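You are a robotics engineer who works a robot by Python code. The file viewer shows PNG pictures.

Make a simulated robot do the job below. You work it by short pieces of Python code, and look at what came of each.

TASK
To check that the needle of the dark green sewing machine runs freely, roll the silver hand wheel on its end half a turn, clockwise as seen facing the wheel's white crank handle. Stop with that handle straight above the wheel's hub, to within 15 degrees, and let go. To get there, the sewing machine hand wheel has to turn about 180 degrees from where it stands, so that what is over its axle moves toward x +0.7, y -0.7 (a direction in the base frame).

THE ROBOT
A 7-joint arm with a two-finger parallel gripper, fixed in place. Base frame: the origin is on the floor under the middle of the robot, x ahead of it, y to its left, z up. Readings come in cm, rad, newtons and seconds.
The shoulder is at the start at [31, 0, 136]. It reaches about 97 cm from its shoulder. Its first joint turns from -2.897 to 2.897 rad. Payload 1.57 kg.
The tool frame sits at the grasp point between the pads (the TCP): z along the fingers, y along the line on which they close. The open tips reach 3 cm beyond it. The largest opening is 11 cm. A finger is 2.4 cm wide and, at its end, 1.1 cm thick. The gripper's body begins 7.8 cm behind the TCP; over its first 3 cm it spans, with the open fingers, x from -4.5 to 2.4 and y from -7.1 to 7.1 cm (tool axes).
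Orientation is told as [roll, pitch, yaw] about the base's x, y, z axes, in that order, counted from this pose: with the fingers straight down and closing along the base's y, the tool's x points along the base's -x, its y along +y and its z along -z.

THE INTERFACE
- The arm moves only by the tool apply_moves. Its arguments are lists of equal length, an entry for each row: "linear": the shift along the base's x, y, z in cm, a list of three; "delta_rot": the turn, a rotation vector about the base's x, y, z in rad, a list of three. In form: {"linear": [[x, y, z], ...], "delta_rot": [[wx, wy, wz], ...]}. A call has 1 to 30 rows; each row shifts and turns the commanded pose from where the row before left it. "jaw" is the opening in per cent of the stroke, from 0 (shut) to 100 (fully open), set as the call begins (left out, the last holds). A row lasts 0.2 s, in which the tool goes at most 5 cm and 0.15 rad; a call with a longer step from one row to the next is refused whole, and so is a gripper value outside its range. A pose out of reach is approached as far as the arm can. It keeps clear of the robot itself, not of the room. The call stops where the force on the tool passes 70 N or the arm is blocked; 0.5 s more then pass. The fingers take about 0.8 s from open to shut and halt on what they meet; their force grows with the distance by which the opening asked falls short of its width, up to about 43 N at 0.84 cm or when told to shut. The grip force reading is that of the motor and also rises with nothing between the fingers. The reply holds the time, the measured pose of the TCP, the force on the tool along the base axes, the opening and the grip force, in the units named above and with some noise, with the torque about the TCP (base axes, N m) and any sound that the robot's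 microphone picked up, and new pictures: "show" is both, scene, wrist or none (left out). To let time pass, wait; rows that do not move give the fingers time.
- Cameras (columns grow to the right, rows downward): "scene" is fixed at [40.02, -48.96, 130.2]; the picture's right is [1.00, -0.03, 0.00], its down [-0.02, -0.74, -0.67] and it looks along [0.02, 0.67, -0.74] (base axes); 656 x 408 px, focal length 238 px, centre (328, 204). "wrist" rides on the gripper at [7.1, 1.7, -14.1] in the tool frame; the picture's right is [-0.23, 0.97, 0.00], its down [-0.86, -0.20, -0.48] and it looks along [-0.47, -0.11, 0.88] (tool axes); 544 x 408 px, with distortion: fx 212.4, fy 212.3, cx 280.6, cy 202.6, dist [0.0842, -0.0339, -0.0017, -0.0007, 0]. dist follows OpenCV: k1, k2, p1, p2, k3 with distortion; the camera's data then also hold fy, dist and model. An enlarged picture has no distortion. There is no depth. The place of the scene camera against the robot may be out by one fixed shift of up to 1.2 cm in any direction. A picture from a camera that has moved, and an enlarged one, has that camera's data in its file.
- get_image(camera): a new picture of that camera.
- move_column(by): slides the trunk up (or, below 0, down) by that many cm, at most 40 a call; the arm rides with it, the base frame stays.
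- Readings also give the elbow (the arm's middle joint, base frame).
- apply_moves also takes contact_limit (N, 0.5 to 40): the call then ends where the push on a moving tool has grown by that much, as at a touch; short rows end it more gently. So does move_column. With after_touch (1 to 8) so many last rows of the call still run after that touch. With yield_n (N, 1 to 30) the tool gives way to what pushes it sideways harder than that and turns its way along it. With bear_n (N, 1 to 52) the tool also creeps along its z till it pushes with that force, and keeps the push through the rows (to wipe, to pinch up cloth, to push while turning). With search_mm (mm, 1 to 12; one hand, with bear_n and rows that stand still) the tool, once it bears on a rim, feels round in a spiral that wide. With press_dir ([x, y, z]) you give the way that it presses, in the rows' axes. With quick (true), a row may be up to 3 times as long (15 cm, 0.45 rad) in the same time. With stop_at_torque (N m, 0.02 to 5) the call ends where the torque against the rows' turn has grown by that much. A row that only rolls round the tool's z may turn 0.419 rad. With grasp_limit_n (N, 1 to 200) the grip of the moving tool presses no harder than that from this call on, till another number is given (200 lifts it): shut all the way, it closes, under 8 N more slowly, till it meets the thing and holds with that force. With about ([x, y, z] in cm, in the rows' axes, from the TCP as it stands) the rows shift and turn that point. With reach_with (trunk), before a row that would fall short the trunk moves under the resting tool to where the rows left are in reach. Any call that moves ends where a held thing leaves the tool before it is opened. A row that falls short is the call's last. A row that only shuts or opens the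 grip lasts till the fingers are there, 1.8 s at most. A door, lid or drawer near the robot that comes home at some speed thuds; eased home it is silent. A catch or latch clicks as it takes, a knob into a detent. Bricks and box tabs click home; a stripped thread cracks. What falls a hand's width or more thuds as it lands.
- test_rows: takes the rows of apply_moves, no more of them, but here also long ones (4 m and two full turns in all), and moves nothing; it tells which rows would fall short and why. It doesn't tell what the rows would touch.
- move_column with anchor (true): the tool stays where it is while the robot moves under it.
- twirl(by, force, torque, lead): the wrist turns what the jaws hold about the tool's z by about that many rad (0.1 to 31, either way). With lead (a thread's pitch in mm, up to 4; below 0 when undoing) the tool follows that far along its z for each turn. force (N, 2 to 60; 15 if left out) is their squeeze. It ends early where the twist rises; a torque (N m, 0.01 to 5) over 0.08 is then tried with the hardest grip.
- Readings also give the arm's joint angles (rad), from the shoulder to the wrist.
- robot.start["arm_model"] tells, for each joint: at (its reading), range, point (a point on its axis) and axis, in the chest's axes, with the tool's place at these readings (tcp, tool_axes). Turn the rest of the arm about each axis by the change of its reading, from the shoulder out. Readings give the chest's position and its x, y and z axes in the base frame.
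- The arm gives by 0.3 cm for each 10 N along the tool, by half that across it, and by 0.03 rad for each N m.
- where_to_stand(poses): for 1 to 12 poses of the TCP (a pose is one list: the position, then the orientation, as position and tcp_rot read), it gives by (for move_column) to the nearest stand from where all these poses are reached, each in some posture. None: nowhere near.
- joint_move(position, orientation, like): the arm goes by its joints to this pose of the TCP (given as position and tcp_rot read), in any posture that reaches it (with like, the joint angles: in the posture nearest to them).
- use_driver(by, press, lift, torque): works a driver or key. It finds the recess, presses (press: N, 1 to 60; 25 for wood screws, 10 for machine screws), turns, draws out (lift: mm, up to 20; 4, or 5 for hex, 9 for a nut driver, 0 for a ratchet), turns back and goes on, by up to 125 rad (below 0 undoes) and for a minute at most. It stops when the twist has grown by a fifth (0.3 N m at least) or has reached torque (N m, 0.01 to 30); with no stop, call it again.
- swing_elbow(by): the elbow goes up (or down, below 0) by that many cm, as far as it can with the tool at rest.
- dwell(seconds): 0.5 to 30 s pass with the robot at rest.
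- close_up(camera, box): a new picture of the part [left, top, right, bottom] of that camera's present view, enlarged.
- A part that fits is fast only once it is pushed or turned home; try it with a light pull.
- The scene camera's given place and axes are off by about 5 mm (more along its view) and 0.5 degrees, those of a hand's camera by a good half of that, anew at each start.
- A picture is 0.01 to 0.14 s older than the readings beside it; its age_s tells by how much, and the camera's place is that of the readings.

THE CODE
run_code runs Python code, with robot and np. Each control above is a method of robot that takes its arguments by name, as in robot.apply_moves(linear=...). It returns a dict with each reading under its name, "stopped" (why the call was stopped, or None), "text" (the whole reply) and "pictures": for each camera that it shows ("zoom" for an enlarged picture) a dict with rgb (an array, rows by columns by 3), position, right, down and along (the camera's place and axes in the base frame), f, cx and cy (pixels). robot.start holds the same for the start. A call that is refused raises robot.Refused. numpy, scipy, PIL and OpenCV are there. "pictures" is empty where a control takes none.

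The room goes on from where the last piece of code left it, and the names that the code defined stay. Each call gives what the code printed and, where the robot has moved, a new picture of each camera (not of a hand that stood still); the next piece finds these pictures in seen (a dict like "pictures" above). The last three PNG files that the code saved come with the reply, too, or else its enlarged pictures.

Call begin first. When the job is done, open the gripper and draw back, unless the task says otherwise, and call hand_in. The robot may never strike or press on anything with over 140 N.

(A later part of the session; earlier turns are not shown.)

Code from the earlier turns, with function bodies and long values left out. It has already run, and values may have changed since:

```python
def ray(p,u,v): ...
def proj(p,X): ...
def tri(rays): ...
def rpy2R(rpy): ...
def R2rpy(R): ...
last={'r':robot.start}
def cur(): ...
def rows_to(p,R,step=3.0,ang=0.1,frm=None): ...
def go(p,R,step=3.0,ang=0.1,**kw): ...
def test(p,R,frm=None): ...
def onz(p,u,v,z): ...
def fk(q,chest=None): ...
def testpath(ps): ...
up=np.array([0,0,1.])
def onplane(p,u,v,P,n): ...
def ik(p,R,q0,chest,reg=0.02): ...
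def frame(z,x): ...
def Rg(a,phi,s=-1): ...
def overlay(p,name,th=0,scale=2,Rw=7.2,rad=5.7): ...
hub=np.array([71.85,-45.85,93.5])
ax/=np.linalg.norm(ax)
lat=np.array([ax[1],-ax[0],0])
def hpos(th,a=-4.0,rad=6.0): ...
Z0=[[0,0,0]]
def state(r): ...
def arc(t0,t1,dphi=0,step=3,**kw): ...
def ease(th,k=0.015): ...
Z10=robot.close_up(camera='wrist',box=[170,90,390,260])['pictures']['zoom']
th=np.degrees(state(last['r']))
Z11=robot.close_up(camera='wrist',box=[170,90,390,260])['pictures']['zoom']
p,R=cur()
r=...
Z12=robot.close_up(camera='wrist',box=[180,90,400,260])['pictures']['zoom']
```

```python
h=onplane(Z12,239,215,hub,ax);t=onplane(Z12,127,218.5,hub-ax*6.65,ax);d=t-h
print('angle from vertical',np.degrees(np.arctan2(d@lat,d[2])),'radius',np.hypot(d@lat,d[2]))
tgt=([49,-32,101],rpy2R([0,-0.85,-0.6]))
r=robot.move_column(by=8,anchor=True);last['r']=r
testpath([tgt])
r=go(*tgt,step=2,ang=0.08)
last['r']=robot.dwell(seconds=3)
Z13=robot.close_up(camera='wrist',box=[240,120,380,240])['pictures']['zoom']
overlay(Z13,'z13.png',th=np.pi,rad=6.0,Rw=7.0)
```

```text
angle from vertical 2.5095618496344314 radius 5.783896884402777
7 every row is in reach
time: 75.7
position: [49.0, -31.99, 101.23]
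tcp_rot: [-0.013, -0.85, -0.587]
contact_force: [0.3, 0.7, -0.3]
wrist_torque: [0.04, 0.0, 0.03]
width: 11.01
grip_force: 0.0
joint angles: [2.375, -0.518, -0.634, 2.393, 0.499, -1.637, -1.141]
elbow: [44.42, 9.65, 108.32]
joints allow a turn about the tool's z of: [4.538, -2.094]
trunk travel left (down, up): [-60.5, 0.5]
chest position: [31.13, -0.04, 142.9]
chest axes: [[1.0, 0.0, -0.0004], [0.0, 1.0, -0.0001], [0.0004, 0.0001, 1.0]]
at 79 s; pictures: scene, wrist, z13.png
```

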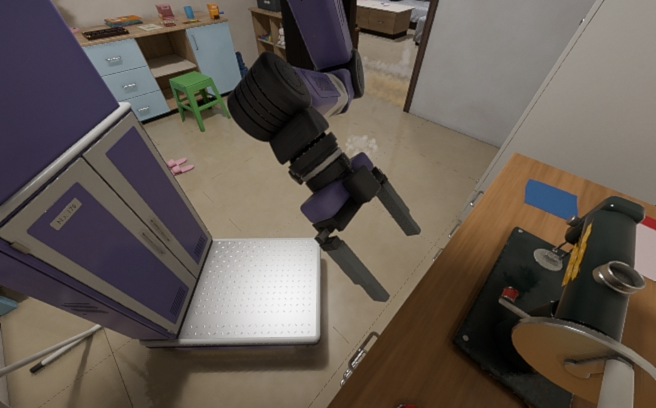

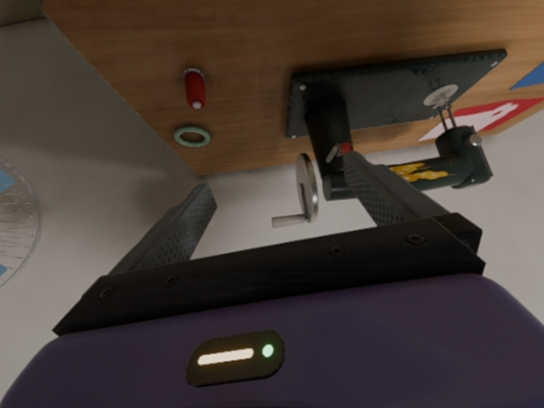

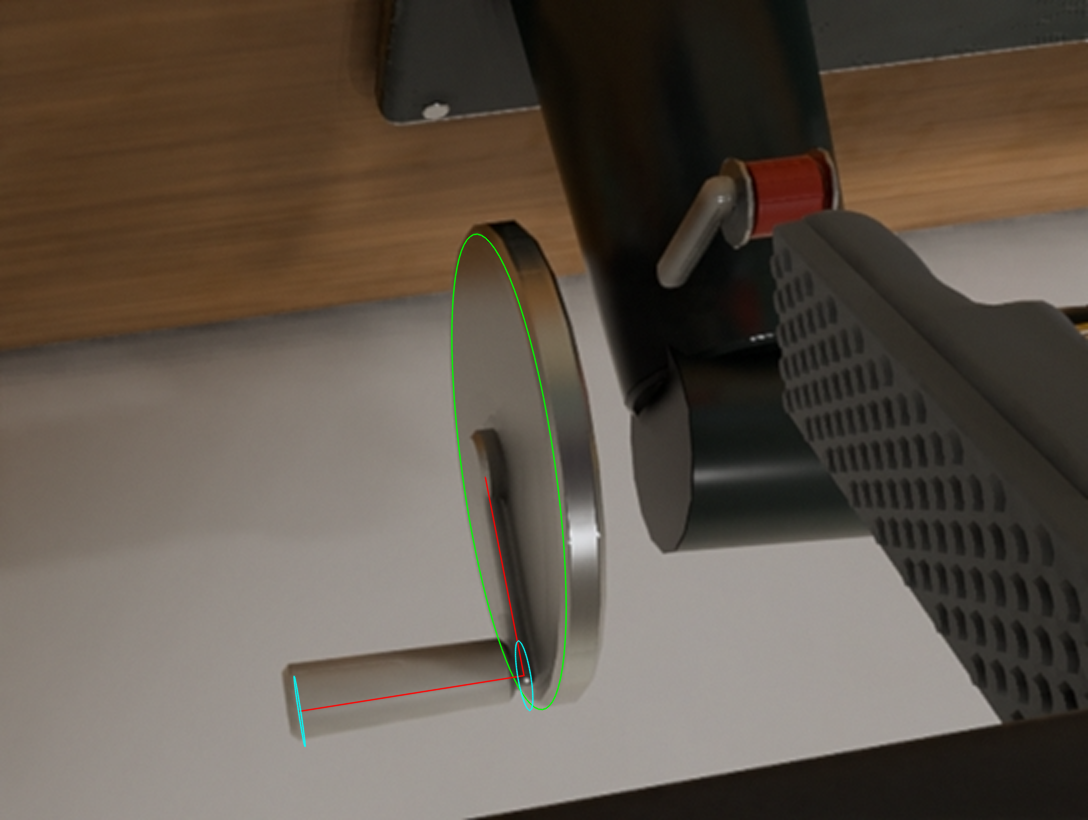

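Request:
hand_in()

```text
Handed in.
```

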